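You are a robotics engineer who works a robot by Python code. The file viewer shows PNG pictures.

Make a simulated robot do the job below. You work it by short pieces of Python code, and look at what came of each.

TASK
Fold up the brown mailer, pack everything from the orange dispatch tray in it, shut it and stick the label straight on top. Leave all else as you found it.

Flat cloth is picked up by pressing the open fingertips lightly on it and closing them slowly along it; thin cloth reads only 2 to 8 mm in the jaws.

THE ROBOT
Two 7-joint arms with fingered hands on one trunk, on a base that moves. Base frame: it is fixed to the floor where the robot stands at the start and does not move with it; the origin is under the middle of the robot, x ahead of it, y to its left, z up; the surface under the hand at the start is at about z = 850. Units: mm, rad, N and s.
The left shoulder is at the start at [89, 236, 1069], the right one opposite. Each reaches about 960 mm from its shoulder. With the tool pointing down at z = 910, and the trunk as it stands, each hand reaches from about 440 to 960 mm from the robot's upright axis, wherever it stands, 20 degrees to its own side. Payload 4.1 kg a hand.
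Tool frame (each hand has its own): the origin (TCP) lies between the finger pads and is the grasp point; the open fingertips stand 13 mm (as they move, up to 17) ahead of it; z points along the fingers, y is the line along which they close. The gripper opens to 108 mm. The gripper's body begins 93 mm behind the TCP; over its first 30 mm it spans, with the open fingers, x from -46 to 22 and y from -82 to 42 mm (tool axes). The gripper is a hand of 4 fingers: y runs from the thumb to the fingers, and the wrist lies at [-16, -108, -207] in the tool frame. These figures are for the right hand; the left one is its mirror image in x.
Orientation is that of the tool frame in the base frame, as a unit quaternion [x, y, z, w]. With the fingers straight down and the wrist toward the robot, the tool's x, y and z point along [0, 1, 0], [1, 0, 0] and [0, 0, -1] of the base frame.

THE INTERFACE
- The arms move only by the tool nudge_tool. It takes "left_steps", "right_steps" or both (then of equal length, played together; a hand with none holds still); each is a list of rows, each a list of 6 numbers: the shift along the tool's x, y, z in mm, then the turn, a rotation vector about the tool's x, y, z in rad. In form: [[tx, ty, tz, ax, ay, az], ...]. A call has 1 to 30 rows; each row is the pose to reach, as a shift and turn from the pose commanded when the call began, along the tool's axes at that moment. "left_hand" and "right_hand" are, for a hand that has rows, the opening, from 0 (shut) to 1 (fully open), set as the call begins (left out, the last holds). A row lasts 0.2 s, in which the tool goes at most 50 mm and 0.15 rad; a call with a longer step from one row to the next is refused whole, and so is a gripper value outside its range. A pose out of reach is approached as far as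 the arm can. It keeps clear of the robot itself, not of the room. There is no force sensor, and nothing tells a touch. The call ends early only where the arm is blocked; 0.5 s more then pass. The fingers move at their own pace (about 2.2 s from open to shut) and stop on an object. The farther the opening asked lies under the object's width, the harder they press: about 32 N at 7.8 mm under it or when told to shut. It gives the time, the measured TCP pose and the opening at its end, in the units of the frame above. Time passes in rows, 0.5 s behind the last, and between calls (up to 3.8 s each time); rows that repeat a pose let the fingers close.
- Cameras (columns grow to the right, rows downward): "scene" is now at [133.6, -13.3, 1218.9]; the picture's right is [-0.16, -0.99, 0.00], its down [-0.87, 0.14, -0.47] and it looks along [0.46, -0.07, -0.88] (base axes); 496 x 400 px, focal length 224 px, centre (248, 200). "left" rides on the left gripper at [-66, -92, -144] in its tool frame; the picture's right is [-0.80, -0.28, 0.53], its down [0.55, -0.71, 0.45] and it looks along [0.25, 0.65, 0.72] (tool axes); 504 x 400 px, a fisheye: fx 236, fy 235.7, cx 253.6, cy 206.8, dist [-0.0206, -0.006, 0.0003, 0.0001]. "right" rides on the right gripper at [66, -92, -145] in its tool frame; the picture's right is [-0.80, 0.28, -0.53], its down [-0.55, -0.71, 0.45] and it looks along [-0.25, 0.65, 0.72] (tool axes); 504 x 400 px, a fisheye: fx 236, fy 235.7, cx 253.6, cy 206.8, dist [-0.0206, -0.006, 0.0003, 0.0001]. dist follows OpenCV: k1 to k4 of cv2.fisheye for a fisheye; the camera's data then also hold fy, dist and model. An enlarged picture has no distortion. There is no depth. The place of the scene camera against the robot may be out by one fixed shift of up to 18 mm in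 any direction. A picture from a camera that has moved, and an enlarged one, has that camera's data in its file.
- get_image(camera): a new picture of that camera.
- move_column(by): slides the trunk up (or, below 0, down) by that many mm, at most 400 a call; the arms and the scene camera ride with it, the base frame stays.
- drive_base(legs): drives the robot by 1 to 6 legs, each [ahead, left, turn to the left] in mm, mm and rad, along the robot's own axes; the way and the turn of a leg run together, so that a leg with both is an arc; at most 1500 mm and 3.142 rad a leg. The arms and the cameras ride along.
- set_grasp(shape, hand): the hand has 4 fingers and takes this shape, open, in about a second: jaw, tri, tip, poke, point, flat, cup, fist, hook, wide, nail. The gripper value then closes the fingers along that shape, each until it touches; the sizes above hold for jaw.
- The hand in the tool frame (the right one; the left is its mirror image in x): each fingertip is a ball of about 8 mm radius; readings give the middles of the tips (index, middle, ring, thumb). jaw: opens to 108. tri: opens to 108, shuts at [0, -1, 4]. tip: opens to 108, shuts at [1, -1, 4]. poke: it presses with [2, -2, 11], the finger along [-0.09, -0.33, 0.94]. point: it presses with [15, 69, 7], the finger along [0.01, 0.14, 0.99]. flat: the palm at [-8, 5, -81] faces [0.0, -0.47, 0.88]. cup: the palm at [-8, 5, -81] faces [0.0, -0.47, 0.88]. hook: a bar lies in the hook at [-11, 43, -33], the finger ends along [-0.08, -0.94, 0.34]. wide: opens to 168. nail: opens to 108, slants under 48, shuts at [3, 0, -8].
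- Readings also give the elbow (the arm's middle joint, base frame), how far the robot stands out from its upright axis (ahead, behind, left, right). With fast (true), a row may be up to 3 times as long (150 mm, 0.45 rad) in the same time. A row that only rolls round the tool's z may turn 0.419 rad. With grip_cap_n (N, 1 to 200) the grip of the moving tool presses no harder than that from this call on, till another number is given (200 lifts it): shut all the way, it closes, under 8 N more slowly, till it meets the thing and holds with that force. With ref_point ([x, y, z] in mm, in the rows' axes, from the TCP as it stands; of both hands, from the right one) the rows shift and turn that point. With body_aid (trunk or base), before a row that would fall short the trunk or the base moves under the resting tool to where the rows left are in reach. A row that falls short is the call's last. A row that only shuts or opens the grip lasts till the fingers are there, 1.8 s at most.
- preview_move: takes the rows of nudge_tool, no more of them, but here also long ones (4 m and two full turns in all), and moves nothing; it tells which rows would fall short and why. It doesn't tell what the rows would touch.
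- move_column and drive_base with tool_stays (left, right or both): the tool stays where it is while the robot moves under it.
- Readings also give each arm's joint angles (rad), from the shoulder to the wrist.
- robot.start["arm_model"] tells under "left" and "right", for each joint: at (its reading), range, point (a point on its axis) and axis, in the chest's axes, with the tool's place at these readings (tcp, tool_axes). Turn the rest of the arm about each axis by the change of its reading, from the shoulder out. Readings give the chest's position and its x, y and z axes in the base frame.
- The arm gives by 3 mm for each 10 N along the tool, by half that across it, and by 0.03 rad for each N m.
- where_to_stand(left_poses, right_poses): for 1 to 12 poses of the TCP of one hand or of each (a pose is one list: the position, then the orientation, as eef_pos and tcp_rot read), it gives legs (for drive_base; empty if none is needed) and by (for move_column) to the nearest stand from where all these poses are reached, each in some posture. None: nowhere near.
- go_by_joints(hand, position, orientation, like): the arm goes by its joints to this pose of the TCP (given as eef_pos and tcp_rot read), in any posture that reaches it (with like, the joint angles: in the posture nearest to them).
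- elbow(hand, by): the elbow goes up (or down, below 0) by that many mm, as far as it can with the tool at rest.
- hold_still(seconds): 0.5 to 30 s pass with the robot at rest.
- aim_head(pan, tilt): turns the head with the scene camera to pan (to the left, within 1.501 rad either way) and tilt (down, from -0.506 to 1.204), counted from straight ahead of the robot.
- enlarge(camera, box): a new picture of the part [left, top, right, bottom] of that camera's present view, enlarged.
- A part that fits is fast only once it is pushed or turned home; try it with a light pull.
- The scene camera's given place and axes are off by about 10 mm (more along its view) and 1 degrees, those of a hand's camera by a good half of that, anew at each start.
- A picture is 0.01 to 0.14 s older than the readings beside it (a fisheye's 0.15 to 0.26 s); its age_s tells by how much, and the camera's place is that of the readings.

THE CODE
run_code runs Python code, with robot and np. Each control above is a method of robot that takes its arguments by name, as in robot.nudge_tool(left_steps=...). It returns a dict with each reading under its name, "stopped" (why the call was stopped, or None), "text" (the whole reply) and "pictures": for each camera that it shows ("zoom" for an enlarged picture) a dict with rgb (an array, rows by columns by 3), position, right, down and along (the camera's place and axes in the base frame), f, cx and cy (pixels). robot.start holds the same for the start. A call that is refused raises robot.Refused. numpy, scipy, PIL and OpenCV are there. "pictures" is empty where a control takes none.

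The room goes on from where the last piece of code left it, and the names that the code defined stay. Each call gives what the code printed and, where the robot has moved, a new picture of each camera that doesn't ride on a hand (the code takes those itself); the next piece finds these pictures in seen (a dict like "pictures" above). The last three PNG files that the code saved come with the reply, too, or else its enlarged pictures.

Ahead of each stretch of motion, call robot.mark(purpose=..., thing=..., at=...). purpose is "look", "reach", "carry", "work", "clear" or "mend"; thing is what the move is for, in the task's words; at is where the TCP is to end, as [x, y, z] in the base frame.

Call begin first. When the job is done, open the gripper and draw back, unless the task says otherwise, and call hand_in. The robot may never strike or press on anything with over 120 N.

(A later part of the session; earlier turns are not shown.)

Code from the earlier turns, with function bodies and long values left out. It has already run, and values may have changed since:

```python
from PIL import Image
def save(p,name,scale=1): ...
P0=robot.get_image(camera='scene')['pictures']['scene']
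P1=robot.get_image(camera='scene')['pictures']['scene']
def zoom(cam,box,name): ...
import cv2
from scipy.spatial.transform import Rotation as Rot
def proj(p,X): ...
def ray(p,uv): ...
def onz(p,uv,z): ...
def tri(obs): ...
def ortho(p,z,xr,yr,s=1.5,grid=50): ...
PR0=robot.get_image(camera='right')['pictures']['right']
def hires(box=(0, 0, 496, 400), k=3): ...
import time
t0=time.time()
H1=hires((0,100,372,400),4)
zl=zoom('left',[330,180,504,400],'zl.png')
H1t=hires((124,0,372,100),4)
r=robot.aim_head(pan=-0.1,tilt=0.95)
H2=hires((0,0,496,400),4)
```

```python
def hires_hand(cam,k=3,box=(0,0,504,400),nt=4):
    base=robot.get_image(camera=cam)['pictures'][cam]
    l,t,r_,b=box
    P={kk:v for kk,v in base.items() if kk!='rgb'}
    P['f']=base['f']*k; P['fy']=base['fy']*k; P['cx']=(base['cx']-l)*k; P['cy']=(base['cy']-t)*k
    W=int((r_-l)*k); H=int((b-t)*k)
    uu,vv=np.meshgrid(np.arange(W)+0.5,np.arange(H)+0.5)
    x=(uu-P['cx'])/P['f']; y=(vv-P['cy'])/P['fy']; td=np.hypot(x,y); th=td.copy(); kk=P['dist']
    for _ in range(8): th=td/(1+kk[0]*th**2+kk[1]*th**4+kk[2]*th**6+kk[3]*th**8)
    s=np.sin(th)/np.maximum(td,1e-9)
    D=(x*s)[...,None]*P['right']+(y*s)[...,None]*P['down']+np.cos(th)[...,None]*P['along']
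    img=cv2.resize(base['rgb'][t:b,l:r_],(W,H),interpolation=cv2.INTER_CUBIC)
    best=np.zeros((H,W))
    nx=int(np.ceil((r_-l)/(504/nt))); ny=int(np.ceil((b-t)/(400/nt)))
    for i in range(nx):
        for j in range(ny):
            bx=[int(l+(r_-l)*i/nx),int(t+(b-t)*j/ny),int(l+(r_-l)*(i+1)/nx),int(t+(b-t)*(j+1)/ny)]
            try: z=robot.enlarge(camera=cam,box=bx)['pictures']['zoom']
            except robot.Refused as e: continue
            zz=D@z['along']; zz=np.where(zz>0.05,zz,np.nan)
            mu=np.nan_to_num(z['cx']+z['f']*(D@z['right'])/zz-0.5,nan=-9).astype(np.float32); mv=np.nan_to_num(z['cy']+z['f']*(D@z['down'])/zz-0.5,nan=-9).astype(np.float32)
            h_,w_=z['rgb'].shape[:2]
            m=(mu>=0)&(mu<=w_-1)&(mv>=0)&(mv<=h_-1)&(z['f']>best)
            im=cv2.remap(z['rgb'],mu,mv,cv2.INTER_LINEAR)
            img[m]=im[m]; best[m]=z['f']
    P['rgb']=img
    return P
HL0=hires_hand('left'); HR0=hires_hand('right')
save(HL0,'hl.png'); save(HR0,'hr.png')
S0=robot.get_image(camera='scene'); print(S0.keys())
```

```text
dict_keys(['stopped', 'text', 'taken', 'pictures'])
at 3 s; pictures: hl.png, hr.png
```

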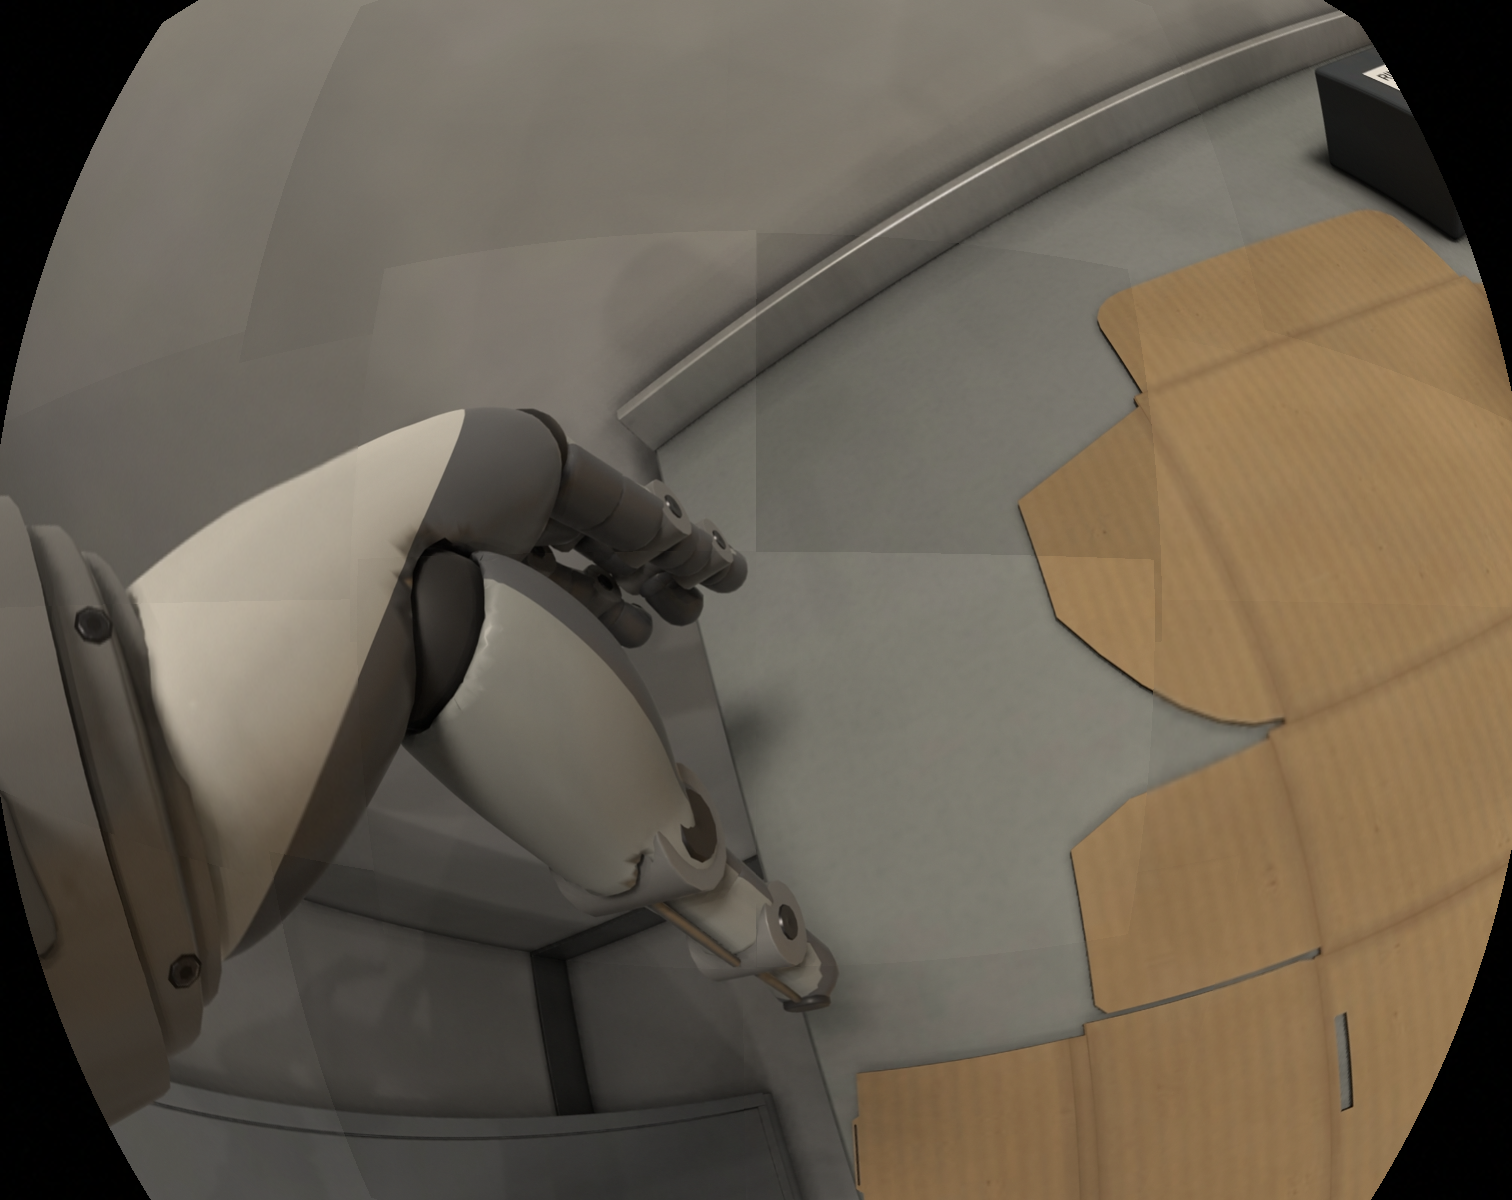

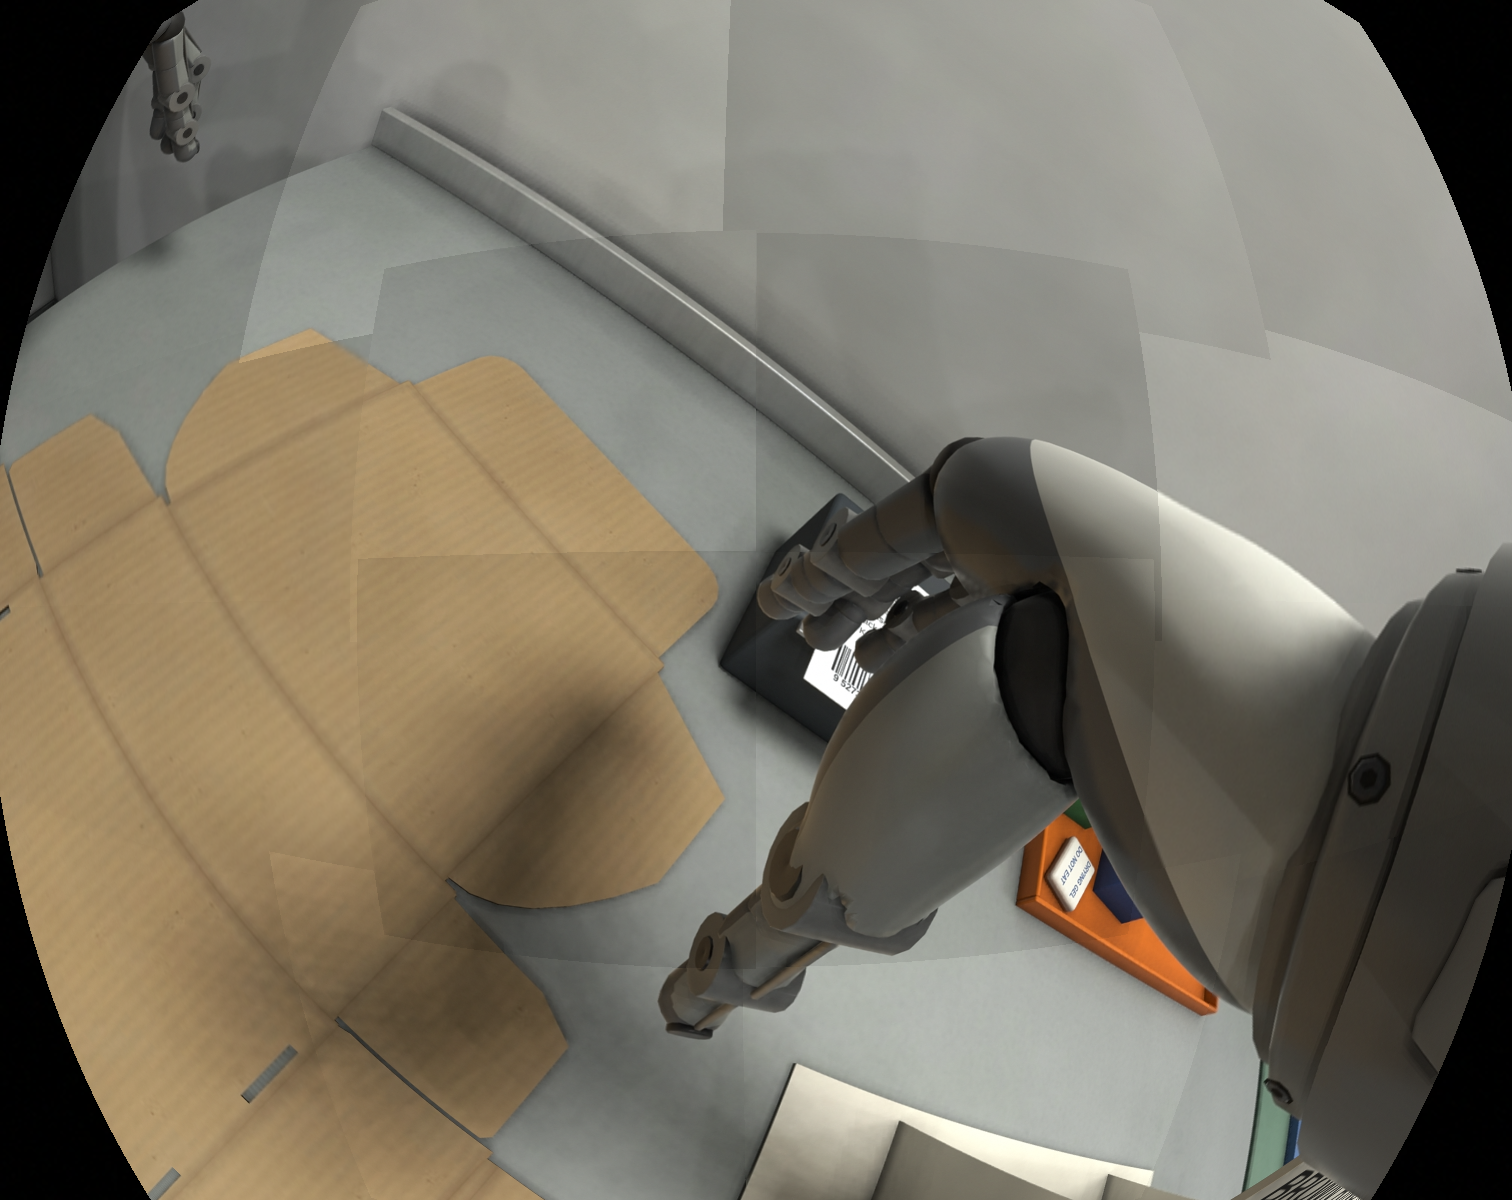

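```python
from scipy.optimize import least_squares
ST=r  # last readings
def tips_world(st,h):
    R=Rot.from_quat(st[h+'_tcp_rot']).as_matrix()
    return np.array(st[h+'_eef_pos'])+np.array(st[h+'_fingertips'])@R.T
VIEWS={'H1':('scene',H1),'H2':('scene',H2),'HL0':('left',HL0),'HR0':('right',HR0)}
OBS={ # name:(on blank plane?,{view:uv})
'A':(1,dict(H2=(821,472),HL0=(1019,504),HR0=(312,329))),
'B':(1,dict(H2=(793,534),HL0=(1057,617))),
'C':(1,dict(H2=(1410,533),H1=(716,339),HR0=(724,798))),
'D':(1,dict(H2=(1417,601),H1=(750,393),HR0=(660,882))),
'E':(1,dict(H2=(1288,490),H1=(595,352),HR0=(663,665))),
'F':(1,dict(H2=(938,454),H1=(174,496),HL0=(1136,397),HR0=(409,380))),
'G':(1,dict(H2=(714,630),HL0=(1072,852),HR0=(92,415))),
'H':(1,dict(H2=(1466,722),H1=(835,473),HR0=(568,1046))),
'I':(1,dict(H2=(510,700),HL0=(858,1074))),
'J':(1,dict(H2=(666,712),HL0=(1084,1024))),
'K':(1,dict(H2=(802,798),H1=(135,1020),HL0=(1344,1061))),
'L':(1,dict(H2=(1300,872),H1=(765,688),HR0=(270,1074))),
'M':(1,dict(H2=(1302,1063),H1=(851,864))),
'N':(1,dict(H2=(1798,1240),H1=(1235,710))),
'O':(1,dict(H2=(1686,866),H1=(1035,486))),
'P':(1,dict(H2=(1490,826),H1=(895,544),HR0=(492,1157))),
'Q':(0,dict(H2=(1646,661),H1=(935,349),HR0=(796,1064))),
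'R':(0,dict(H2=(1745,473),H1=(927,183),HR0=(1017,905))),
'S':(0,dict(H2=(621,322),HL0=(657,451),HR0=(373,146))),
'T':(0,dict(H2=(605,267),HL0=(619,415),HR0=(386,110))),
'U':(0,dict(H2=(1407,391),H1=(636,235),HR0=(804,678))),
'V':(0,dict(H2=(1320,466),H1=(617,317),HR0=(720,664),HL0=(1456,241))),
}
tl=tips_world(ST,'left'); tr=tips_world(ST,'right')
KNOWN=[(tl[0],'HL0',(724,568)),(tl[1],'HL0',(679,601)),(tl[2],'HL0',(629,624)),(tl[3],'HL0',(811,975)),
(tr[0],'HR0',(781,596)),(tr[1],'HR0',(826,628)),(tr[2],'HR0',(878,650)),(tr[3],'HR0',(686,1003)),
(tr[0],'H2',(1401,272)),(tr[1],'H2',(1437,270)),(tr[2],'H2',(1475,262)),(tr[3],'H2',(1558,423)),
(tl[0],'H2',(598,357)),(tl[1],'H2',(566,360)),(tl[3],'H2',(519,497)),
(tr[0],'H1',(539,163)),(tr[1],'H1',(574,152)),(tr[3],'H1',(715,240)),(tl[0],'HR0',(186,148))]
CAL={'scene':np.zeros(9),'left':np.zeros(9),'right':np.zeros(9)}
def fix(p,cam,c=None):
    c=CAL[cam] if c is None else c
    q=dict(p); A=np.stack([p['right'],p['down'],p['along']],1)
    A2=A@Rot.from_rotvec(c[3:6]).as_matrix()
    q['position']=p['position']+A@c[:3]+c[6:9]
    q['right'],q['down'],q['along']=A2.T
    return q
def BA(verbose=True):
    names=list(OBS)
    X0=[tri([(fix(VIEWS[v][1],VIEWS[v][0]),uv) for v,uv in OBS[n][1].items()])[0] for n in names]
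    x0=np.concatenate([CAL['scene'],CAL['left'][:6],CAL['right'][:6],[852],np.ravel(X0)])
    def un(x): return {'scene':x[:9],'left':np.r_[x[9:15],0,0,0],'right':np.r_[x[15:21],0,0,0]}
    def res(x,det=False):
        C=un(x); V={k:fix(p,c,C[c]) for k,(c,p) in VIEWS.items()}; out=[]; d=[]
        X=x[22:].reshape(-1,3)
        for n,Xi in zip(names,X):
            for v,uv in OBS[n][1].items():
                e=proj(V[v],Xi)-uv; out+=list(e/2); d.append((n,v,e.round(1)))
            if OBS[n][0]: out.append((Xi[2]-x[21])/0.5)
        for Xi,v,uv in KNOWN:
            e=(proj(V[v],Xi)-uv)*np.linalg.norm(Xi-V[v]['position'])/V[v]['f']; out+=list(e/1.5); d.append(('tip',v,e.round(1)))
        out+=list(x[:9]/[8,8,12,.017,.017,.017,8,8,8])+list(x[9:15]/[4,4,6,.01,.01,.01])+list(x[15:21]/[4,4,6,.01,.01,.01])
        return d if det else np.array(out)
    s=least_squares(res,x0,loss='soft_l1',x_scale='jac')
    CAL.update(un(s.x))
    np.set_printoptions(suppress=True,precision=3,linewidth=160)
    print(CAL,'zblank',s.x[21],'cost',s.cost)
    PT=dict(zip(names,s.x[22:].reshape(-1,3)))
    if verbose:
        for n in PT: print(n,PT[n].round(1))
        print([d for d in res(s.x,True) if np.abs(d[2]).max()>2.5])
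    return PT,s.x[21]
PT,ZB=BA()
```

```text
{'scene': array([ 2.566,  1.995,  8.304, -0.005, -0.014,  0.004,  2.117, -3.975, -4.024]), 'left': array([ 2.661,  2.682, -1.346, -0.008, -0.008, -0.   ,  0.   ,  0.   ,  0.   ]), 'right': array([ 2.225, -1.606,  0.432,  0.007, -0.   , -0.005,  0.   ,  0.   ,  0.   ])} zblank 852.5606064790852 cost 18.523570537260476
A [687.1  53.6 852.5]
B [627.5  70.6 852.5]
C [ 582.6 -312.9  852.6]
D [ 523.2 -296.2  852.5]
E [ 633.4 -251.1  852.5]
F [698.9 -26.4 852.7]
G [542.9 112.1 852.6]
H [ 429.8 -286.3  852.7]
I [500.7 219.  852.6]
J [483.9 134.  852.5]
K [419.2  59.3 852.5]
L [ 351.7 -175.5  852.5]
M [ 263.2 -149.9  852.6]
N [ 181.2 -310.8  852.6]
O [ 336.4 -354.6  852.6]
P [ 366.4 -273.5  852.7]
Q [ 463.3 -402.8  852.6]
R [ 619.9 -554.1  851.1]
S [904.9 215.9 852.5]
T [906.3 215.2 893. ]
U [ 623.3 -300.5  923.4]
V [ 655.8 -280.5  852.7]
[('H', 'H2', array([-1.5,  2.8])), ('P', 'HR0', array([ 0.1, -3.1])), ('V', 'H1', array([-3.1, -0. ])), ('tip', 'H2', array([ 3.3, -3. ]))]
at 3 s; pictures: none, as the robot has not moved
```

```python
H2f=fix(H2,'scene')
def pz(p,uv,z=None): return onz(p,uv,ZB if z is None else z)
sl=[pz(H2f,uv) for uv in [(802,798),(738.5,965),(1300,872),(1302,1063)]]
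Cb=np.mean(sl,0); ey=(sl[0]+sl[1]-sl[2]-sl[3]); ey/=np.linalg.norm(ey); ex=np.array([ey[1],-ey[0],0])
yaw0=np.arctan2(ex[1],ex[0]); print(Cb,np.degrees(yaw0))
def ortho_f(p,C,yaw,ur,vr,s=2,grid=50,w=0):
    ex=np.array([np.cos(yaw),np.sin(yaw),0]); ey=np.array([-np.sin(yaw),np.cos(yaw),0])
    us=np.arange(ur[1],ur[0],-1/s); vs=np.arange(vr[1],vr[0],-1/s)
    U,V=np.meshgrid(us,vs,indexing='ij')
    X=np.asarray(C,float)+U[...,None]*ex+V[...,None]*ey+np.array([0,0,w])
    uv=np.nan_to_num(proj(p,X),nan=-10).astype(np.float32)
    im=cv2.remap(p['rgb'],uv[...,0]-0.5,uv[...,1]-0.5,cv2.INTER_CUBIC)
    if grid:
        for x in range(int(np.ceil(ur[0]/grid))*grid,int(ur[1]),grid):
            r=int((ur[1]-x)*s); im[r:r+1,::6]=(0,255,255); cv2.putText(im,str(x),(2,r-2),0,0.45,(255,255,0),1)
        for y in range(int(np.ceil(vr[0]/grid))*grid,int(vr[1]),grid):
            c=int((vr[1]-y)*s); im[::6,c:c+1]=(0,255,255); cv2.putText(im,str(y),(c+2,12),0,0.45,(255,255,0),1)
    return im
Image.fromarray(ortho_f(H2f,Cb,yaw0,(-200,450),(-350,350),2)).save('o.png')
def loc(X): d=np.asarray(X)-Cb; return np.array([d@ex,d@ey]).round(1)
for n,uv in dict(slotLBtop=(812.5,770),slotLBbot=(791.5,827),slotLFtop=(752,928),slotLFbot=(725,1002),slot_in=(1295,872),slot_out=(1305,872),
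  frontL=(614,1269),frontR=(1315,1422),notchL=(919,1336),notchR=(980,1350),notchTop=(950,1308),earFL1=(480,1223),earFL2=(437,1177),earFL3=(507,1035),earFR1=(1494,1440),earFR2=(1567,1414),earFR3=(1540,1227),
  innerLF=(333,970),innerLB=(510,700),innerRF=(1798,1240),innerRB=(1686,866),sideLF=(506,1020),sideLB=(666,712),sideRF=(1550,1214),sideRB=(1490,826),
  baseLF=(695,1054),baseRF=(1319,1168),baseLB=(815,733),baseRB=(1309,803),backL=(862,627),backR=(1305,682),lidL=(875,626),lidR=(1291,677),lidLfar=(938,454),lidRfar=(1288,490),
  A=(821,472),B=(793,534),C=(1410,533),D=(1417,601),tuckL=(985,396),tuckR=(1255,419),tuckL0=(948,454),tuckR0=(1281,488),tabR=(1722,960),tabR2=(1709,904),
  tableFL=(279,1274),tableF1=(610,1262),tableF2=(1790,1198),tableF3=(1980,1186),tableL=(382,985),tableL2=(497,675)).items():
    X=pz(H2f,uv); print(n,loc(X),X.round(0))
```

```text
[340.882 -45.57  852.561] -16.00842777269244
slotLBtop [ 63.8 121.8] [436.  54. 853.]
slotLBbot [ 28.4 121.5] [402.  63. 853.]
slotLFtop [-27.5 122.2] [348.  79. 853.]
slotLFbot [-63.5 121.8] [313.  89. 853.]
slot_in [  45.7 -119.5] [ 352. -173.  853.]
slot_out [  46.5 -124.1] [ 351. -178.  853.]
frontL [-169.   125.5] [213. 122. 853.]
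frontR [-168.9 -124.9] [ 144. -119.  853.]
notchL [-169.1   10.7] [181.  11. 853.]
notchR [-169.3  -11.1] [175. -10. 853.]
notchTop [-158.7    1.9] [189.  -0. 853.]
earFL1 [-163.7  181.9] [234. 174. 853.]
earFL2 [-151.7  206.8] [252. 195. 853.]
earFL3 [-94.1 207.8] [308. 180. 853.]
earFR1 [-163.1 -182.6] [ 134. -176.  853.]
earFR2 [-151.2 -207.3] [ 138. -203.  853.]
earFR3 [ -93.  -207.5] [ 194. -219.  853.]
innerLF [-80.5 299.1] [346. 264. 853.]
innerLB [ 80.9 299. ] [501. 220. 853.]
innerRF [ -80.5 -299. ] [ 181. -311.  853.]
innerRB [  81.1 -298.6] [ 336. -355.  853.]
sideLF [-88.1 211.5] [315. 182. 853.]
sideLB [ 87.6 211.3] [483. 133. 853.]
sideRF [ -87.7 -211.9] [ 198. -225.  853.]
sideRB [  88.4 -212. ] [ 367. -274.  853.]
baseLF [-87.5 126. ] [291. 100. 853.]
baseRF [ -86.6 -127.8] [ 222. -145.  853.]
baseLB [ 87.5 127.7] [460.  53. 853.]
baseRB [  87.  -126.5] [ 390. -191.  853.]
backL [168.2 124.3] [537.  28. 853.]
backR [ 168.5 -125.5] [ 468. -213.  853.]
lidL [170.3 117.1] [537.  20. 853.]
lidR [ 170.9 -118.1] [ 473. -206.  853.]
lidLfar [339.  117.5] [699. -26. 853.]
lidRfar [ 338.1 -116.7] [ 634. -251.  853.]
A [306.2 190.8] [688.  53. 853.]
B [241.2 189.5] [625.  70. 853.]
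C [ 306.8 -191.1] [ 583. -314.  853.]
D [ 244.4 -190.3] [ 523. -296.  853.]
tuckL [413.7  99.2] [766. -64. 853.]
tuckR [416. -94.] [ 715. -251.  853.]
tuckL0 [340.1 110.8] [698. -33. 853.]
tuckR0 [ 339.5 -112.2] [ 636. -247.  853.]
tabR [  33.2 -302. ] [ 290. -345.  853.]
tabR2 [  61.6 -303.8] [ 316. -355.  853.]
tableFL [-193.1  246.2] [223. 244. 853.]
tableF1 [-167.1  127.9] [216. 123. 853.]
tableF2 [ -65.6 -300.7] [ 195. -316.  853.]
tableF3 [ -48.2 -371.6] [ 192. -389.  853.]
tableL [-83.1 273.4] [336. 240. 853.]
tableL2 [ 96.8 315.3] [521. 231. 853.]
at 3 s; pictures: o.png
```

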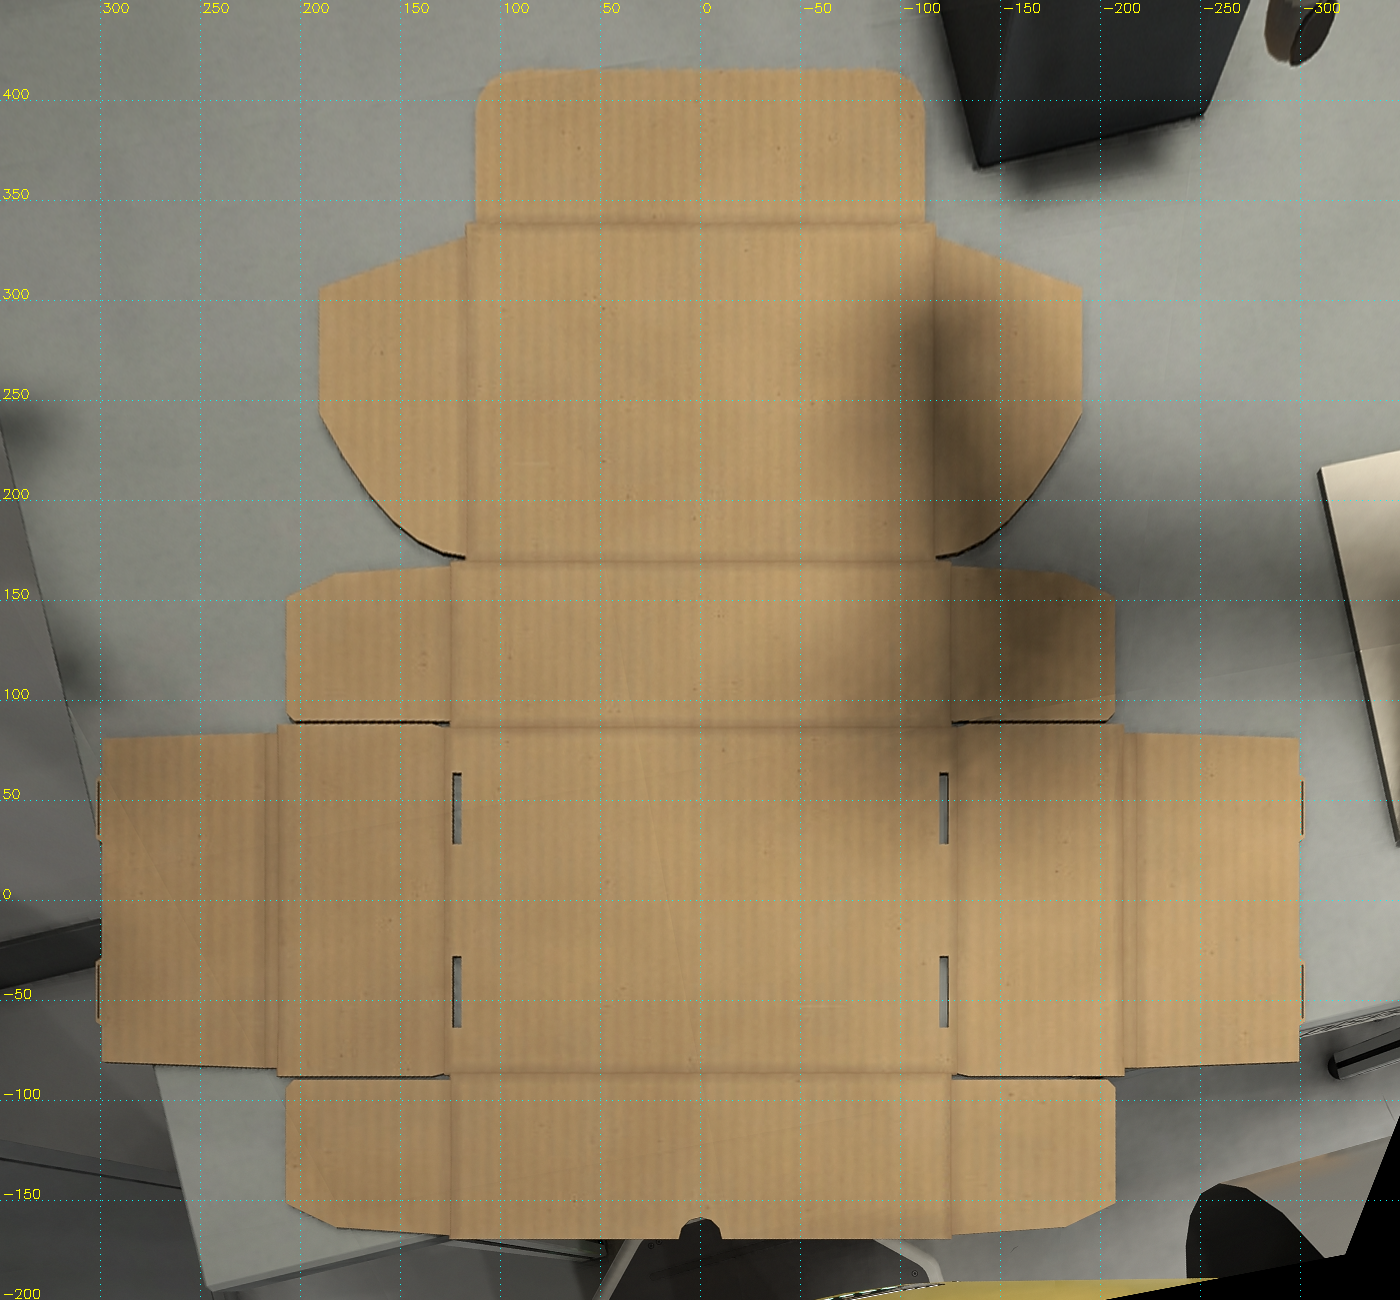

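```python
H1f=fix(H1,'scene'); HL0f=fix(HL0,'left'); HR0f=fix(HR0,'right')
print('room corner floor',tri([(H2f,(163,888)),(HL0f,(567,960))]))
print('skirting top',tri([(H2f,(112,851)),(HL0f,(531,951))]))
for z in (0,400,600,750,850):
    print(z,'cab H2',onz(H2f,(0,952),z).round(),onz(H2f,(328,1130),z).round(),onz(H2f,(300,1290),z).round(),onz(H2f,(185,1600),z).round(),'HL',onz(HL0f,(768,1094),z).round(),onz(HL0f,(170,1085),z).round(),onz(HL0f,(803,1199),z).round())
# card
print('card bottom-left',pz(H2f,(1845,988)),pz(H1f,(1166,505)))
P1f=fix(P1,'scene')
for uv in [(242,84)]:
    d=ray(P1f,uv); 
    for y in (-390,-400,-410): print(P1f['position']+d*(y-P1f['position'][1])/d[1])
print('card left edge', [ (P1f['position']+ray(P1f,(267,158))*t).round() for t in (450,500)])
save(H1t,'h1t.png',1)
```

```text
room corner floor (array([ 983.803, 1247.744,  -22.185]), [6.069910286333481, 6.0699102863339425])
skirting top (array([1000.261, 1265.942,   66.548]), [4.604019678365493, 4.604019678365164])
0 cab H2 [ 881. 1433.    0.] [562. 849.   0.] [370. 821.   0.] [ 89. 841.   0.] HL [560. 804.   0.] [1037. 5657.    0.] [346. 805.   0.]
400 cab H2 [641. 957. 400.] [427. 565. 400.] [298. 546. 400.] [109. 559. 400.] HL [534. 548. 400.] [ 839. 3648.  400.] [397. 549. 400.]
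600 cab H2 [522. 719. 600.] [360. 423. 600.] [262. 408. 600.] [120. 418. 600.] HL [521. 421. 600.] [ 739. 2644.  600.] [423. 421. 600.]
750 cab H2 [432. 541. 750.] [309. 316. 750.] [235. 305. 750.] [127. 313. 750.] HL [511. 325. 750.] [ 665. 1891.  750.] [442. 325. 750.]
850 cab H2 [372. 422. 850.] [275. 245. 850.] [218. 237. 850.] [132. 243. 850.] HL [505. 261. 850.] [ 615. 1388.  850.] [455. 261. 850.]
card bottom-left [ 271.932 -389.617  852.561] [ 272.916 -391.366  852.561]
[ 411.039 -390.    1119.145]
[ 420.457 -400.    1115.153]
[ 429.876 -410.    1111.161]
card left edge [array([ 353., -394.,  995.]), array([ 378., -428.,  967.])]
at 3 s; pictures: h1t.png
```

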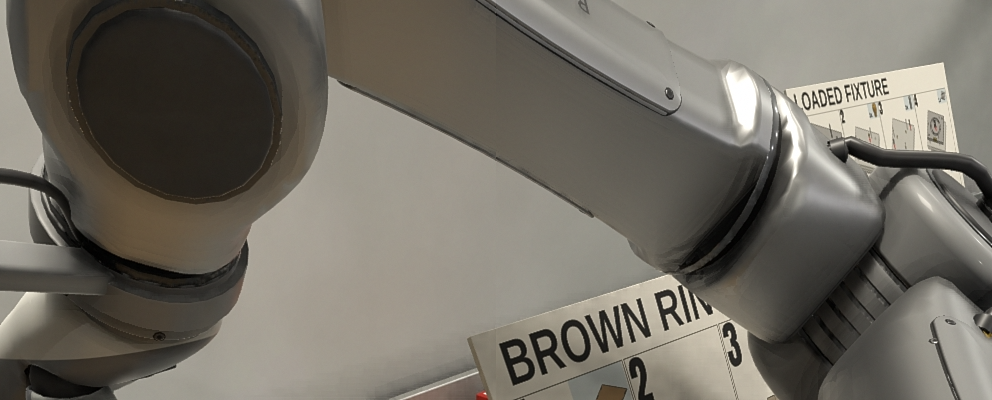

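```python
AM=robot.start['arm_model']
def fk(h,q):
    m=AM[h]; R=np.eye(3); t=np.zeros(3); pts=[]; axs=[]
    for i in range(7):
        p=np.array(m['point'][i]); a=np.array(m['axis'][i]); a=a/np.linalg.norm(a)
        pts.append(R@p+t); axs.append(R@a)
        Ri=Rot.from_rotvec(a*(q[i]-m['at'][i])).as_matrix()
        t=R@(p-Ri@p)+t; R=R@Ri
    T=np.array(m['tool_axes']).T; U,_,Vt=np.linalg.svd(T); T=U@Vt
    return R@np.array(m['tcp'])+t, R@T, np.array(pts), np.array(axs)
for h in AM:
    p,R,pts,axs=fk(h,AM[h]['at']); print(h,np.linalg.norm(np.diff(pts,axis=0),axis=1)); print((pts-p)@R, '\n',axs@R)
def totool(st,h,X):
    R=Rot.from_quat(st[h+'_tcp_rot']).as_matrix(); return (np.asarray(X)-st[h+'_eef_pos'])@R
for n,a,b in [('idxPIP',(1425,184),(828,534)),('idxDIP',(1399,245),(785,568)),('thMCP',(1559,244),(785,880)),('thIP',(1548,358),(708,950)),('thNail',(1568,433),(690,1030)),('thumb base',(1614,35),(1035,690)),('idxMCP',(1490,60),(950,465))]:
    X,e=tri([(H2f,a),(HR0f,b)]); print('R',n,totool(ST,'right',X).round(),np.round(e,1))
for n,a,b in [('idxPIP',(581,286),(673,507)),('idxDIP',(600,331),(719,542)),('thMCP',(516,352),(700,828)),('thIP',(528,444),(788,922)),('thNail',(514,508),(806,1003)),('screw',(365,190),(92,624))]:
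    X,e=tri([(H2f,a),(HL0f,b)]); print('L',n,totool(ST,'left',X).round(),np.round(e,1))
```

```text
left [ 73.517 114.902 269.921 110.218 233.852  55.002]
[[   2.056 -509.304  -90.615]
 [  72.05  -489.928 -102.021]
 [ 148.66  -406.763  -81.601]
 [ 306.878 -191.205  -44.735]
 [ 209.957 -159.524  -86.576]
 [  16.197 -108.215 -207.038]
 [  16.219  -75.109 -163.115]] 
 [[-0.955 -0.001  0.296]
 [-0.264  0.452 -0.852]
 [-0.667 -0.724 -0.177]
 [-0.364  0.109  0.925]
 [ 0.93  -0.003  0.367]
 [-0.233 -0.777  0.585]
 [ 0.    -0.602 -0.799]]
right [ 73.512 114.924 269.836 110.318 233.682  55.002]
[[  83.527 -429.419  -34.434]
 [  13.905 -409.492  -47.07 ]
 [ -87.342 -355.623  -54.469]
 [-310.178 -207.375  -88.794]
 [-238.456 -144.853 -144.625]
 [ -16.216 -108.27  -206.9  ]
 [ -16.221  -75.155 -162.984]] 
 [[-0.955  0.    -0.296]
 [-0.272 -0.391  0.879]
 [-0.881  0.468 -0.064]
 [-0.209 -0.507 -0.836]
 [ 0.832  0.358 -0.424]
 [ 0.545 -0.67   0.505]
 [ 0.     0.602  0.799]]
R idxPIP [ 18.  48. -37.] [0.2 0.2]
R idxDIP [ 15.  57. -10.] [0.1 0.1]
R thMCP [ 13. -47. -55.] [1.7 1.7]
R thIP [  3. -53. -19.] [0.2 0.2]
R thNail [-10. -67.   4.] [0.3 0.3]
R thumb base [  22.  -42. -109.] [1.9 1.9]
R idxMCP [ 15.  36. -81.] [0.2 0.2]
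L idxPIP [-18.  45. -40.] [0.4 0.4]
L idxDIP [-16.  55. -13.] [0.3 0.3]
L thMCP [-14. -47. -57.] [0.2 0.2]
L thIP [ -5. -55. -20.] [0.2 0.2]
L thNail [  9. -67.   3.] [0.3 0.3]
L screw [  -0.  -57. -133.] [13.1 13.1]
at 3 s; pictures: none, as the robot has not moved
```

```python
LIM={h:np.array(AM[h]['range']) for h in AM}
def ik(h,p,R,q0,iters=60,center=0.02):
    q=np.array(q0,float); lo,hi=LIM[h][:,0]+0.03,LIM[h][:,1]-0.03
    mid=(lo+hi)/2; rng=(hi-lo)/2
    for it in range(iters):
        pc,Rc,pts,axs=fk(h,q)
        e=np.r_[(p-pc)/300,Rot.from_matrix(R@Rc.T).as_rotvec()]
        J=np.r_[np.cross(axs,pc-pts).T/300,axs.T]
        n=np.linalg.norm(e)
        if n<1e-4 and it>3: break
        if n>0.4: e=e*0.4/n
        x=(q-mid)/rng
        W=np.diag(1/(1+20*np.maximum(np.abs(x)-0.75,0)**1*4))
        Ji=W@J.T@np.linalg.inv(J@W@J.T+1e-4*np.eye(6))
        dq=Ji@e
        if it<iters-15 and it<8: dq+=(np.eye(7)-Ji@J)@(-center*np.sign(x)*np.abs(x)**5*5)
        q=np.clip(q+dq,lo,hi)
    pc,Rc,pts,axs=fk(h,q)
    return q,np.linalg.norm(p-pc),np.linalg.norm(Rot.from_matrix(R@Rc.T).as_rotvec()),pts
def frame(z,y):
    z=np.array(z,float); z/=np.linalg.norm(z); y=np.array(y,float); y-=z*(y@z); y/=np.linalg.norm(y)
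    return np.stack([np.cross(y,z),y,z],1)
def Rx(a): return Rot.from_euler('x',a,degrees=True).as_matrix()
def Ry(a): return Rot.from_euler('y',a,degrees=True).as_matrix()
def Rz(a): return Rot.from_euler('z',a,degrees=True).as_matrix()
def dens(path,dp=25,da=0.12):
    out=[path[0]]
    for (p0,R0),(p1,R1) in zip(path[:-1],path[1:]):
        rv=Rot.from_matrix(R1@R0.T).as_rotvec(); n=max(1,int(np.ceil(max(np.linalg.norm(np.array(p1)-p0)/dp,np.linalg.norm(rv)/da)-1e-9)))
        for i in range(1,n+1): out.append((np.array(p0)+(np.array(p1)-p0)*i/n,Rot.from_rotvec(rv*i/n).as_matrix()@R0))
    return out
def study(h,keys,D,dv=0,dz=0,hd=0,q0=None,show=True):
    # keys in the box frame; chest at (-D,dv), turned by hd
    Rc=Rz(hd); c=np.array([-D,dv,205+dz]); q=np.array(AM[h]['at'] if q0 is None else q0)
    p0,R0,_,_=fk(h,q); prev=(Rc@p0+c,Rc@R0); out=[]
    for k in keys:
        worst=0
        for p,R in dens([prev,k])[1:]:
            q,ep,er,pts=ik(h,Rc.T@(p-c),Rc.T@R,q); worst=max(worst,ep+er*100)
        prev=k; m=np.minimum(q-LIM[h][:,0],LIM[h][:,1]-q)
        if show: print(np.round(k[0]),'err %.1f'%worst,q.round(2),'marg %.2f'%m.min(),'elb',(Rc@pts[3]+c).round(),'wr',(Rc@pts[5]+c).round())
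        out.append((worst,m.min()))
    return q,out
def arc_back(a,s=150,v=145,R0=None):
    Rr=Ry(-a); return (np.array([87,v,0])+Rr@np.array([s,0,0]),Rr@R0)
Rf=frame([0,-1,0],[0,0,-1])
keysL=[(np.array([237,260,0.]),Rf)]+[arc_back(a,R0=Rf) for a in (0,45,90,125)]
for D,dz in ((480,0),(520,0),(480,120)):
    print('D',D,'dz',dz); study('left',keysL,D,0,dz)
    study('right',[(np.array([-20,-10,0.]),Rz(a)@frame([0,0,-1],[1,0,0])) for a in (30,60,90)],D,0,dz)
```

```text
D 480 dz 0
[237. 260.   0.] err 0.0 [ 0.98  0.96 -0.73  1.15  2.15 -1.41  1.83] marg 0.59 elb [-121.  492.  132.] wr [221. 467. 108.]
[237. 145.   0.] err 0.0 [ 0.98  0.86 -0.74  1.36  2.02 -1.25  2.06] marg 0.75 elb [-104.  464.  110.] wr [221. 352. 108.]
[193. 145. 106.] err 0.0 [ 0.77  1.06 -0.57  1.93  1.66 -0.76  1.92] marg 0.59 elb [-179.  534.  105.] wr [105. 352. 171.]
[ 87. 145. 150.] err 0.0 [ 0.37  1.08 -0.41  2.3   1.05 -0.28  1.74] marg 0.21 elb [-277.  562.   42.] wr [-21. 352. 134.]
[  1. 145. 123.] err 0.0 [ 0.1   0.93 -0.45  2.23  0.11  0.28  1.89] marg 0.28 elb [-351.  537.  -30.] wr [-78. 352.  48.]
[-20. -10.   0.] err 0.0 [ 1.5   0.84 -1.28  2.22 -2.11  1.27 -1.87] marg 0.29 elb [ -49. -401.  262.] wr [-106.  -78.  207.]
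[-20. -10.   0.] err 0.0 [ 1.93  0.91 -1.9   2.1  -1.79  0.46 -2.43] marg 0.41 elb [ -81. -385.  395.] wr [ -60. -112.  207.]
[-20. -10.   0.] err 73.9 [ 1.07  0.76 -0.87  1.9  -1.57  1.23 -2.97] marg 0.03 elb [ -76. -424.  116.] wr [  -1. -115.  209.]
D 520 dz 0
[237. 260.   0.] err 0.0 [ 1.11  0.84 -0.78  0.85  2.14 -1.5   1.71] marg 0.50 elb [-119.  444.  147.] wr [221. 467. 108.]
[237. 145.   0.] err 0.0 [ 1.07  0.76 -0.75  1.11  2.03 -1.33  1.95] marg 0.68 elb [-114.  426.  121.] wr [221. 352. 108.]
[193. 145. 106.] err 0.0 [ 0.84  0.99 -0.58  1.77  1.7  -0.81  1.82] marg 0.74 elb [-192.  511.  102.] wr [105. 352. 171.]
[ 87. 145. 150.] err 0.0 [ 0.46  1.03 -0.42  2.19  1.23 -0.32  1.57] marg 0.32 elb [-288.  548.   41.] wr [-21. 352. 134.]
[  1. 145. 123.] err 0.0 [ 0.29  1.11 -0.63  2.25  0.87  0.32  1.25] marg 0.26 elb [-343.  569.   39.] wr [-78. 352.  48.]
[-20. -10.   0.] err 0.0 [ 1.49  0.85 -1.29  2.1  -2.08  1.2  -1.99] marg 0.41 elb [ -91. -406.  261.] wr [-106.  -78.  207.]
[-20. -10.   0.] err 0.0 [ 1.9   0.91 -1.92  1.97 -1.59  0.42 -2.69] marg 0.31 elb [-117. -387.  383.] wr [ -60. -112.  207.]
[-20. -10.   0.] err 89.9 [ 1.05  0.7  -0.81  1.76 -1.57  1.29 -2.97] marg 0.03 elb [-111. -407.  103.] wr [   2. -114.  210.]
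D 480 dz 120
[237. 260.   0.] err 0.0 [ 0.92  0.82 -0.79  0.92  2.12 -1.38  1.6 ] marg 0.63 elb [-109.  455.  203.] wr [221. 467. 108.]
[237. 145.   0.] err 0.0 [ 0.88  0.73 -0.77  1.17  1.97 -1.21  1.85] marg 0.80 elb [-106.  433.  176.] wr [221. 352. 108.]
[193. 145. 106.] err 0.0 [ 0.61  0.94 -0.6   1.83  1.61 -0.69  1.72] marg 0.68 elb [-197.  516.  159.] wr [105. 352. 171.]
[ 87. 145. 150.] err 0.0 [ 0.27  1.01 -0.52  2.19  1.37 -0.15  1.22] marg 0.32 elb [-302.  551.  127.] wr [-21. 352. 134.]
[  1. 145. 123.] err 0.0 [ 0.29  1.15 -0.99  2.15  0.87  0.64  1.03] marg 0.36 elb [-313.  574.  163.] wr [-78. 352.  48.]
[-20. -10.   0.] err 0.0 [ 1.36  0.75 -1.48  2.17 -2.41  1.18 -1.77] marg 0.34 elb [ -42. -388.  315.] wr [-106.  -78.  207.]
[-20. -10.   0.] err 0.0 [ 1.53  0.83 -1.73  2.05 -2.18  0.61 -2.31] marg 0.46 elb [ -47. -397.  379.] wr [ -60. -112.  207.]
[-20. -10.   0.] err 0.0 [ 2.01  0.53 -2.33  1.9  -2.36 -0.17 -2.17] marg 0.24 elb [ -44. -248.  512.] wr [  -4. -118.  207.]
at 3 s; pictures: none, as the robot has not moved
```

```python
for z in (0,150,250,350):
    print(z,'foot',onz(H2f,(812,1330),z).round(),'base L',onz(H2f,(690,1545),z).round(),onz(H2f,(850,1325),z).round(),'base R',onz(H2f,(1300,1480),z).round(),onz(H2f,(1210,1400),z).round())
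z=zoom('scene',[140,300,260,400],'z1.png')
```

```text
0 foot [269. 202.   0.] base L [ 85. 325.   0.] [270. 157.   0.] base R [  79. -327.    0.] [ 158. -247.    0.]
150 foot [255. 175. 150.] base L [ 93. 283. 150.] [255. 136. 150.] base R [  87. -288.  150.] [ 157. -219.  150.]
250 foot [245. 157. 250.] base L [ 99. 255. 250.] [246. 121. 250.] base R [  93. -263.  250.] [ 157. -200.  250.]
350 foot [235. 139. 350.] base L [104. 227. 350.] [236. 107. 350.] base R [  99. -238.  350.] [ 156. -181.  350.]
at 3 s; pictures: z1.png
```

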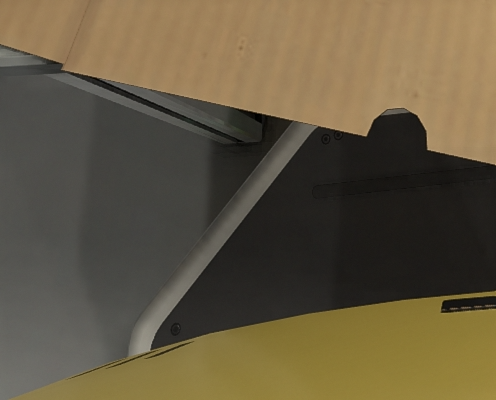

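```python
def wingpose(sg,alpha,pitch,s=150,u=0):
    # sg=+1 left wing; hand points inward, pitched down; returns approx pose
    z=np.array([0,-sg*np.cos(np.radians(pitch)),-np.sin(np.radians(pitch))]); y=np.array([0,-sg*np.sin(np.radians(pitch)),np.cos(np.radians(pitch))])
    R=frame(z,y); a=np.radians(alpha)
    tip=np.array([u,sg*(128+s*np.cos(a)+9*np.sin(a)),s*np.sin(a)-9*np.cos(a)])
    return tip-R@np.array([0,61,4]),R
def keys_wing(sg):
    return [wingpose(sg,0,22),wingpose(sg,45,50),wingpose(sg,90,90),(np.array([0,sg*130,100.]),wingpose(sg,90,90)[1]),(np.array([0,sg*125,35.]),wingpose(sg,90,90)[1])]
def arc_front(a,s=58,v=80,R0=None):
    Rr=Ry(a); return (np.array([-87,v,0])+Rr@np.array([-s,0,0]),Rr@R0)
Rff=frame([0.7,-0.7,-0.2],[0,0,1])
for D,dz in ((540,0),(540,150)):
    print('==== D',D,'dz',dz)
    print('L back'); q,_=study('left',keysL,D,-30,dz)
    print('L front'); q,_=study('left',[arc_front(a,R0=Rff) for a in (0,45,90,120)],D,-30,dz,q0=q)
    print('L wing'); q,_=study('left',keys_wing(1),D,-30,dz,q0=q)
    print('R hold'); q,_=study('right',[(np.array([-20,-10,0.]),Rz(a)@frame([0,0,-1],[1,0,0])) for a in (30,70)],D,-30,dz)
    print('R wing'); q,_=study('right',[(Rz(-18)@p,Rz(-18)@R) for p,R in keys_wing(-1)],D,-30,dz,q0=q)
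```

```text
==== D 540 dz 0
L back
[237. 260.   0.] err 4.8 [ 1.27  0.61 -0.28  0.26  1.56 -1.77  1.45] marg 0.22 elb [-93. 332. 177.] wr [216. 466. 110.]
[237. 145.   0.] err 205.0 [ 1.56  0.71 -2.54  0.8   0.57  1.27 -2.16] marg 0.03 elb [-94. 342. 239.] wr [221. 352. 108.]
[193. 145. 106.] err 0.0 [ 1.12  1.14 -1.26  1.36 -0.44  0.64 -2.25] marg 0.75 elb [-199.  492.  188.] wr [105. 352. 171.]
[ 87. 145. 150.] err 0.0 [ 0.43  0.6   0.04  1.69 -1.43  0.89 -2.42] marg 0.58 elb [-282.  412.  -63.] wr [-21. 352. 134.]
[  1. 145. 123.] err 27.4 [ 0.43 -0.11  0.68  1.8  -1.57  1.5  -2.97] marg 0.03 elb [-291.  173. -133.] wr [-78. 352.  48.]
L front
[-145.   80.    0.] err 217.8 [-0.17 -0.37  0.56  2.17 -1.5   1.41 -2.97] marg 0.03 elb [-501.   86. -157.] wr [-278.  303.  -43.]
[-128.   80.   41.] err 199.6 [-0.07  0.54  0.08  2.48 -2.13  0.92 -2.77] marg 0.03 elb [-469.  411. -122.] wr [-266.  256.   92.]
[-87.  80.  58.] err 20.7 [ 0.5   0.93 -0.19  2.23 -1.8   1.28 -2.  ] marg 0.28 elb [-285.  496.   26.] wr [-152.  250.  205.]
[-58.  80.  50.] err 0.0 [ 0.72  0.96 -0.46  1.87 -1.46  1.4  -1.92] marg 0.61 elb [-231.  484.   71.] wr [-41. 250. 210.]
L wing
[  0. 305. -64.] err 1385.5 [-1.12 -0.37 -2.39  0.06  0.65  1.02  0.72] marg 0.03 elb [-761.   -7.   42.] wr [-962. -157. -190.]
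[  0. 290.  64.] err 312.4 [-1.12  2.54  0.26  1.53  0.73  1.5   0.61] marg 0.03 elb [-262.  466.  380.] wr [ 12. 517. 182.]
[  0. 198. 154.] err 0.0 [-0.91  2.52  0.74  1.6  -0.19  1.05  1.62] marg 0.05 elb [-282.  448.  428.] wr [ 16. 306. 361.]
[  0. 130. 100.] err 27.6 [-1.12  2.54  0.98  1.65 -0.33  0.88  1.76] marg 0.03 elb [-255.  450.  394.] wr [ 12. 261. 318.]
[  0. 125.  35.] err 62.9 [-1.12  2.54  0.84  1.72 -0.2   0.72  1.59] marg 0.03 elb [-256.  453.  390.] wr [  7. 280. 271.]
R hold
[-20. -10.   0.] err 0.0 [ 1.55  0.78 -1.34  1.99 -2.07  1.16 -1.99] marg 0.52 elb [ -98. -405.  270.] wr [-106.  -78.  207.]
[-20. -10.   0.] err 17.6 [ 1.44  0.85 -1.34  1.82 -1.57  0.82 -2.97] marg 0.03 elb [-112. -440.  241.] wr [ -42. -117.  207.]
R wing
[ -94. -290.  -64.] err 239.5 [ 0.42 -0.02  1.01  1.37 -1.47  1.98 -2.97] marg 0.03 elb [-298. -278. -138.] wr [ -94. -537. -100.]
[ -90. -276.   64.] err 216.7 [ 0.46  0.24  0.69  1.92 -1.57  1.98 -2.97] marg 0.03 elb [-272. -364. -110.] wr [-127. -488.  161.]
[ -61. -188.  154.] err 113.2 [ 0.95  0.76 -0.12  1.92 -1.57  1.85 -2.97] marg 0.03 elb [-158. -478.   97.] wr [ -78. -295.  362.]
[ -40. -124.  100.] err 47.6 [ 1.03  0.87 -0.51  1.91 -1.57  1.48 -2.97] marg 0.03 elb [-158. -494.  134.] wr [ -57. -231.  308.]
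[ -39. -119.   35.] err 50.2 [ 1.03  0.97 -0.76  1.93 -1.57  1.22 -2.97] marg 0.03 elb [-175. -519.  147.] wr [ -55. -226.  243.]
==== D 540 dz 150
L back
[237. 260.   0.] err 844.3 [ 2.94  2.54  2.54  0.81 -2.83 -1.98 -2.97] marg 0.03 elb [-495.  548.  243.] wr [-401.  712.  -36.]
[237. 145.   0.] err 842.1 [ 2.94  2.54  2.54  1.02 -2.83 -1.79 -2.97] marg 0.03 elb [-495.  548.  243.] wr [-363.  655.  -48.]
[193. 145. 106.] err 838.0 [ 2.94  2.54  2.54  1.68 -1.22  0.95 -1.77] marg 0.03 elb [-495.  548.  243.] wr [-238.  444.   59.]
[ 87. 145. 150.] err 544.0 [ 2.94  2.54  2.54  1.77 -0.66  0.46 -2.97] marg 0.03 elb [-495.  548.  243.] wr [-219.  448.   82.]
[  1. 145. 123.] err 466.0 [ 2.61  2.54  2.54  2.   -0.66  0.51 -2.97] marg 0.03 elb [-567.  543.  261.] wr [-336.  401.   65.]
L front
[-145.   80.    0.] err 427.7 [ 2.94  2.54  2.4   1.8  -2.69 -0.88 -2.97] marg 0.03 elb [-498.  547.  240.] wr [-337.  398.  -13.]
[-128.   80.   41.] err 163.9 [ 2.94  2.54  2.54  2.14 -2.08 -0.02 -2.97] marg 0.03 elb [-495.  548.  243.] wr [-302.  311.  111.]
[-87.  80.  58.] err 352.0 [ 2.94  2.54  2.54  2.26 -1.88  0.93 -2.14] marg 0.03 elb [-495.  548.  243.] wr [-310.  288.  150.]
[-58.  80.  50.] err 501.9 [ 2.94  2.54  2.54  2.07 -1.48  1.53 -1.87] marg 0.03 elb [-495.  548.  243.] wr [-271.  333.  125.]
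L wing
[  0. 305. -64.] err 454.2 [ 2.94  2.54  2.54  0.86 -0.41  1.81  1.2 ] marg 0.03 elb [-495.  548.  243.] wr [-303.  733.   38.]
[  0. 290.  64.] err 430.4 [ 2.94  2.54  2.54  1.42 -0.61  1.41  1.44] marg 0.03 elb [-495.  548.  243.] wr [-229.  555.   40.]
[  0. 198. 154.] err 643.8 [ 2.94  2.54  2.54  1.92 -0.95  1.98  2.97] marg 0.03 elb [-495.  548.  243.] wr [-235.  389.  108.]
[  0. 130. 100.] err 671.4 [ 2.94  2.54  2.54  1.96 -1.03  1.97  2.97] marg 0.03 elb [-495.  548.  243.] wr [-241.  374.  115.]
[  0. 125.  35.] err 689.9 [ 2.94  2.54  2.54  1.98 -1.22  1.98  2.97] marg 0.03 elb [-495.  548.  243.] wr [-251.  363.  114.]
R hold
[-20. -10.   0.] err 0.0 [ 1.44  0.65 -1.6   1.92 -2.38  1.   -1.79] marg 0.48 elb [ -86. -376.  357.] wr [-106.  -78.  207.]
[-20. -10.   0.] err 0.0 [ 1.88  0.5  -2.24  1.73 -2.15  0.03 -2.15] marg 0.33 elb [ -86. -281.  493.] wr [ -42. -117.  207.]
R wing
[ -94. -290.  -64.] err 0.0 [ 0.71  1.08 -1.7   1.23 -2.48 -1.48 -2.71] marg 0.29 elb [-271. -571.  220.] wr [-151. -516.  -87.]
[ -90. -276.   64.] err 0.0 [ 1.37  1.48 -2.07  1.89 -2.53 -0.78 -2.54] marg 0.33 elb [-287. -606.  428.] wr [-141. -486.  152.]
[ -61. -188.  154.] err 3.1 [ 2.34  0.95 -2.54  2.16 -2.83 -0.2  -1.57] marg 0.03 elb [-215. -406.  648.] wr [ -79. -295.  362.]
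[ -40. -124.  100.] err 0.1 [ 2.17  0.76 -2.45  2.   -2.43 -0.15 -1.92] marg 0.12 elb [-152. -350.  605.] wr [ -58. -232.  307.]
[ -39. -119.   35.] err 0.0 [ 1.97  0.75 -2.36  1.93 -2.34 -0.07 -2.12] marg 0.20 elb [-118. -364.  540.] wr [ -57. -227.  242.]
at 3 s; pictures: none, as the robot has not moved
```

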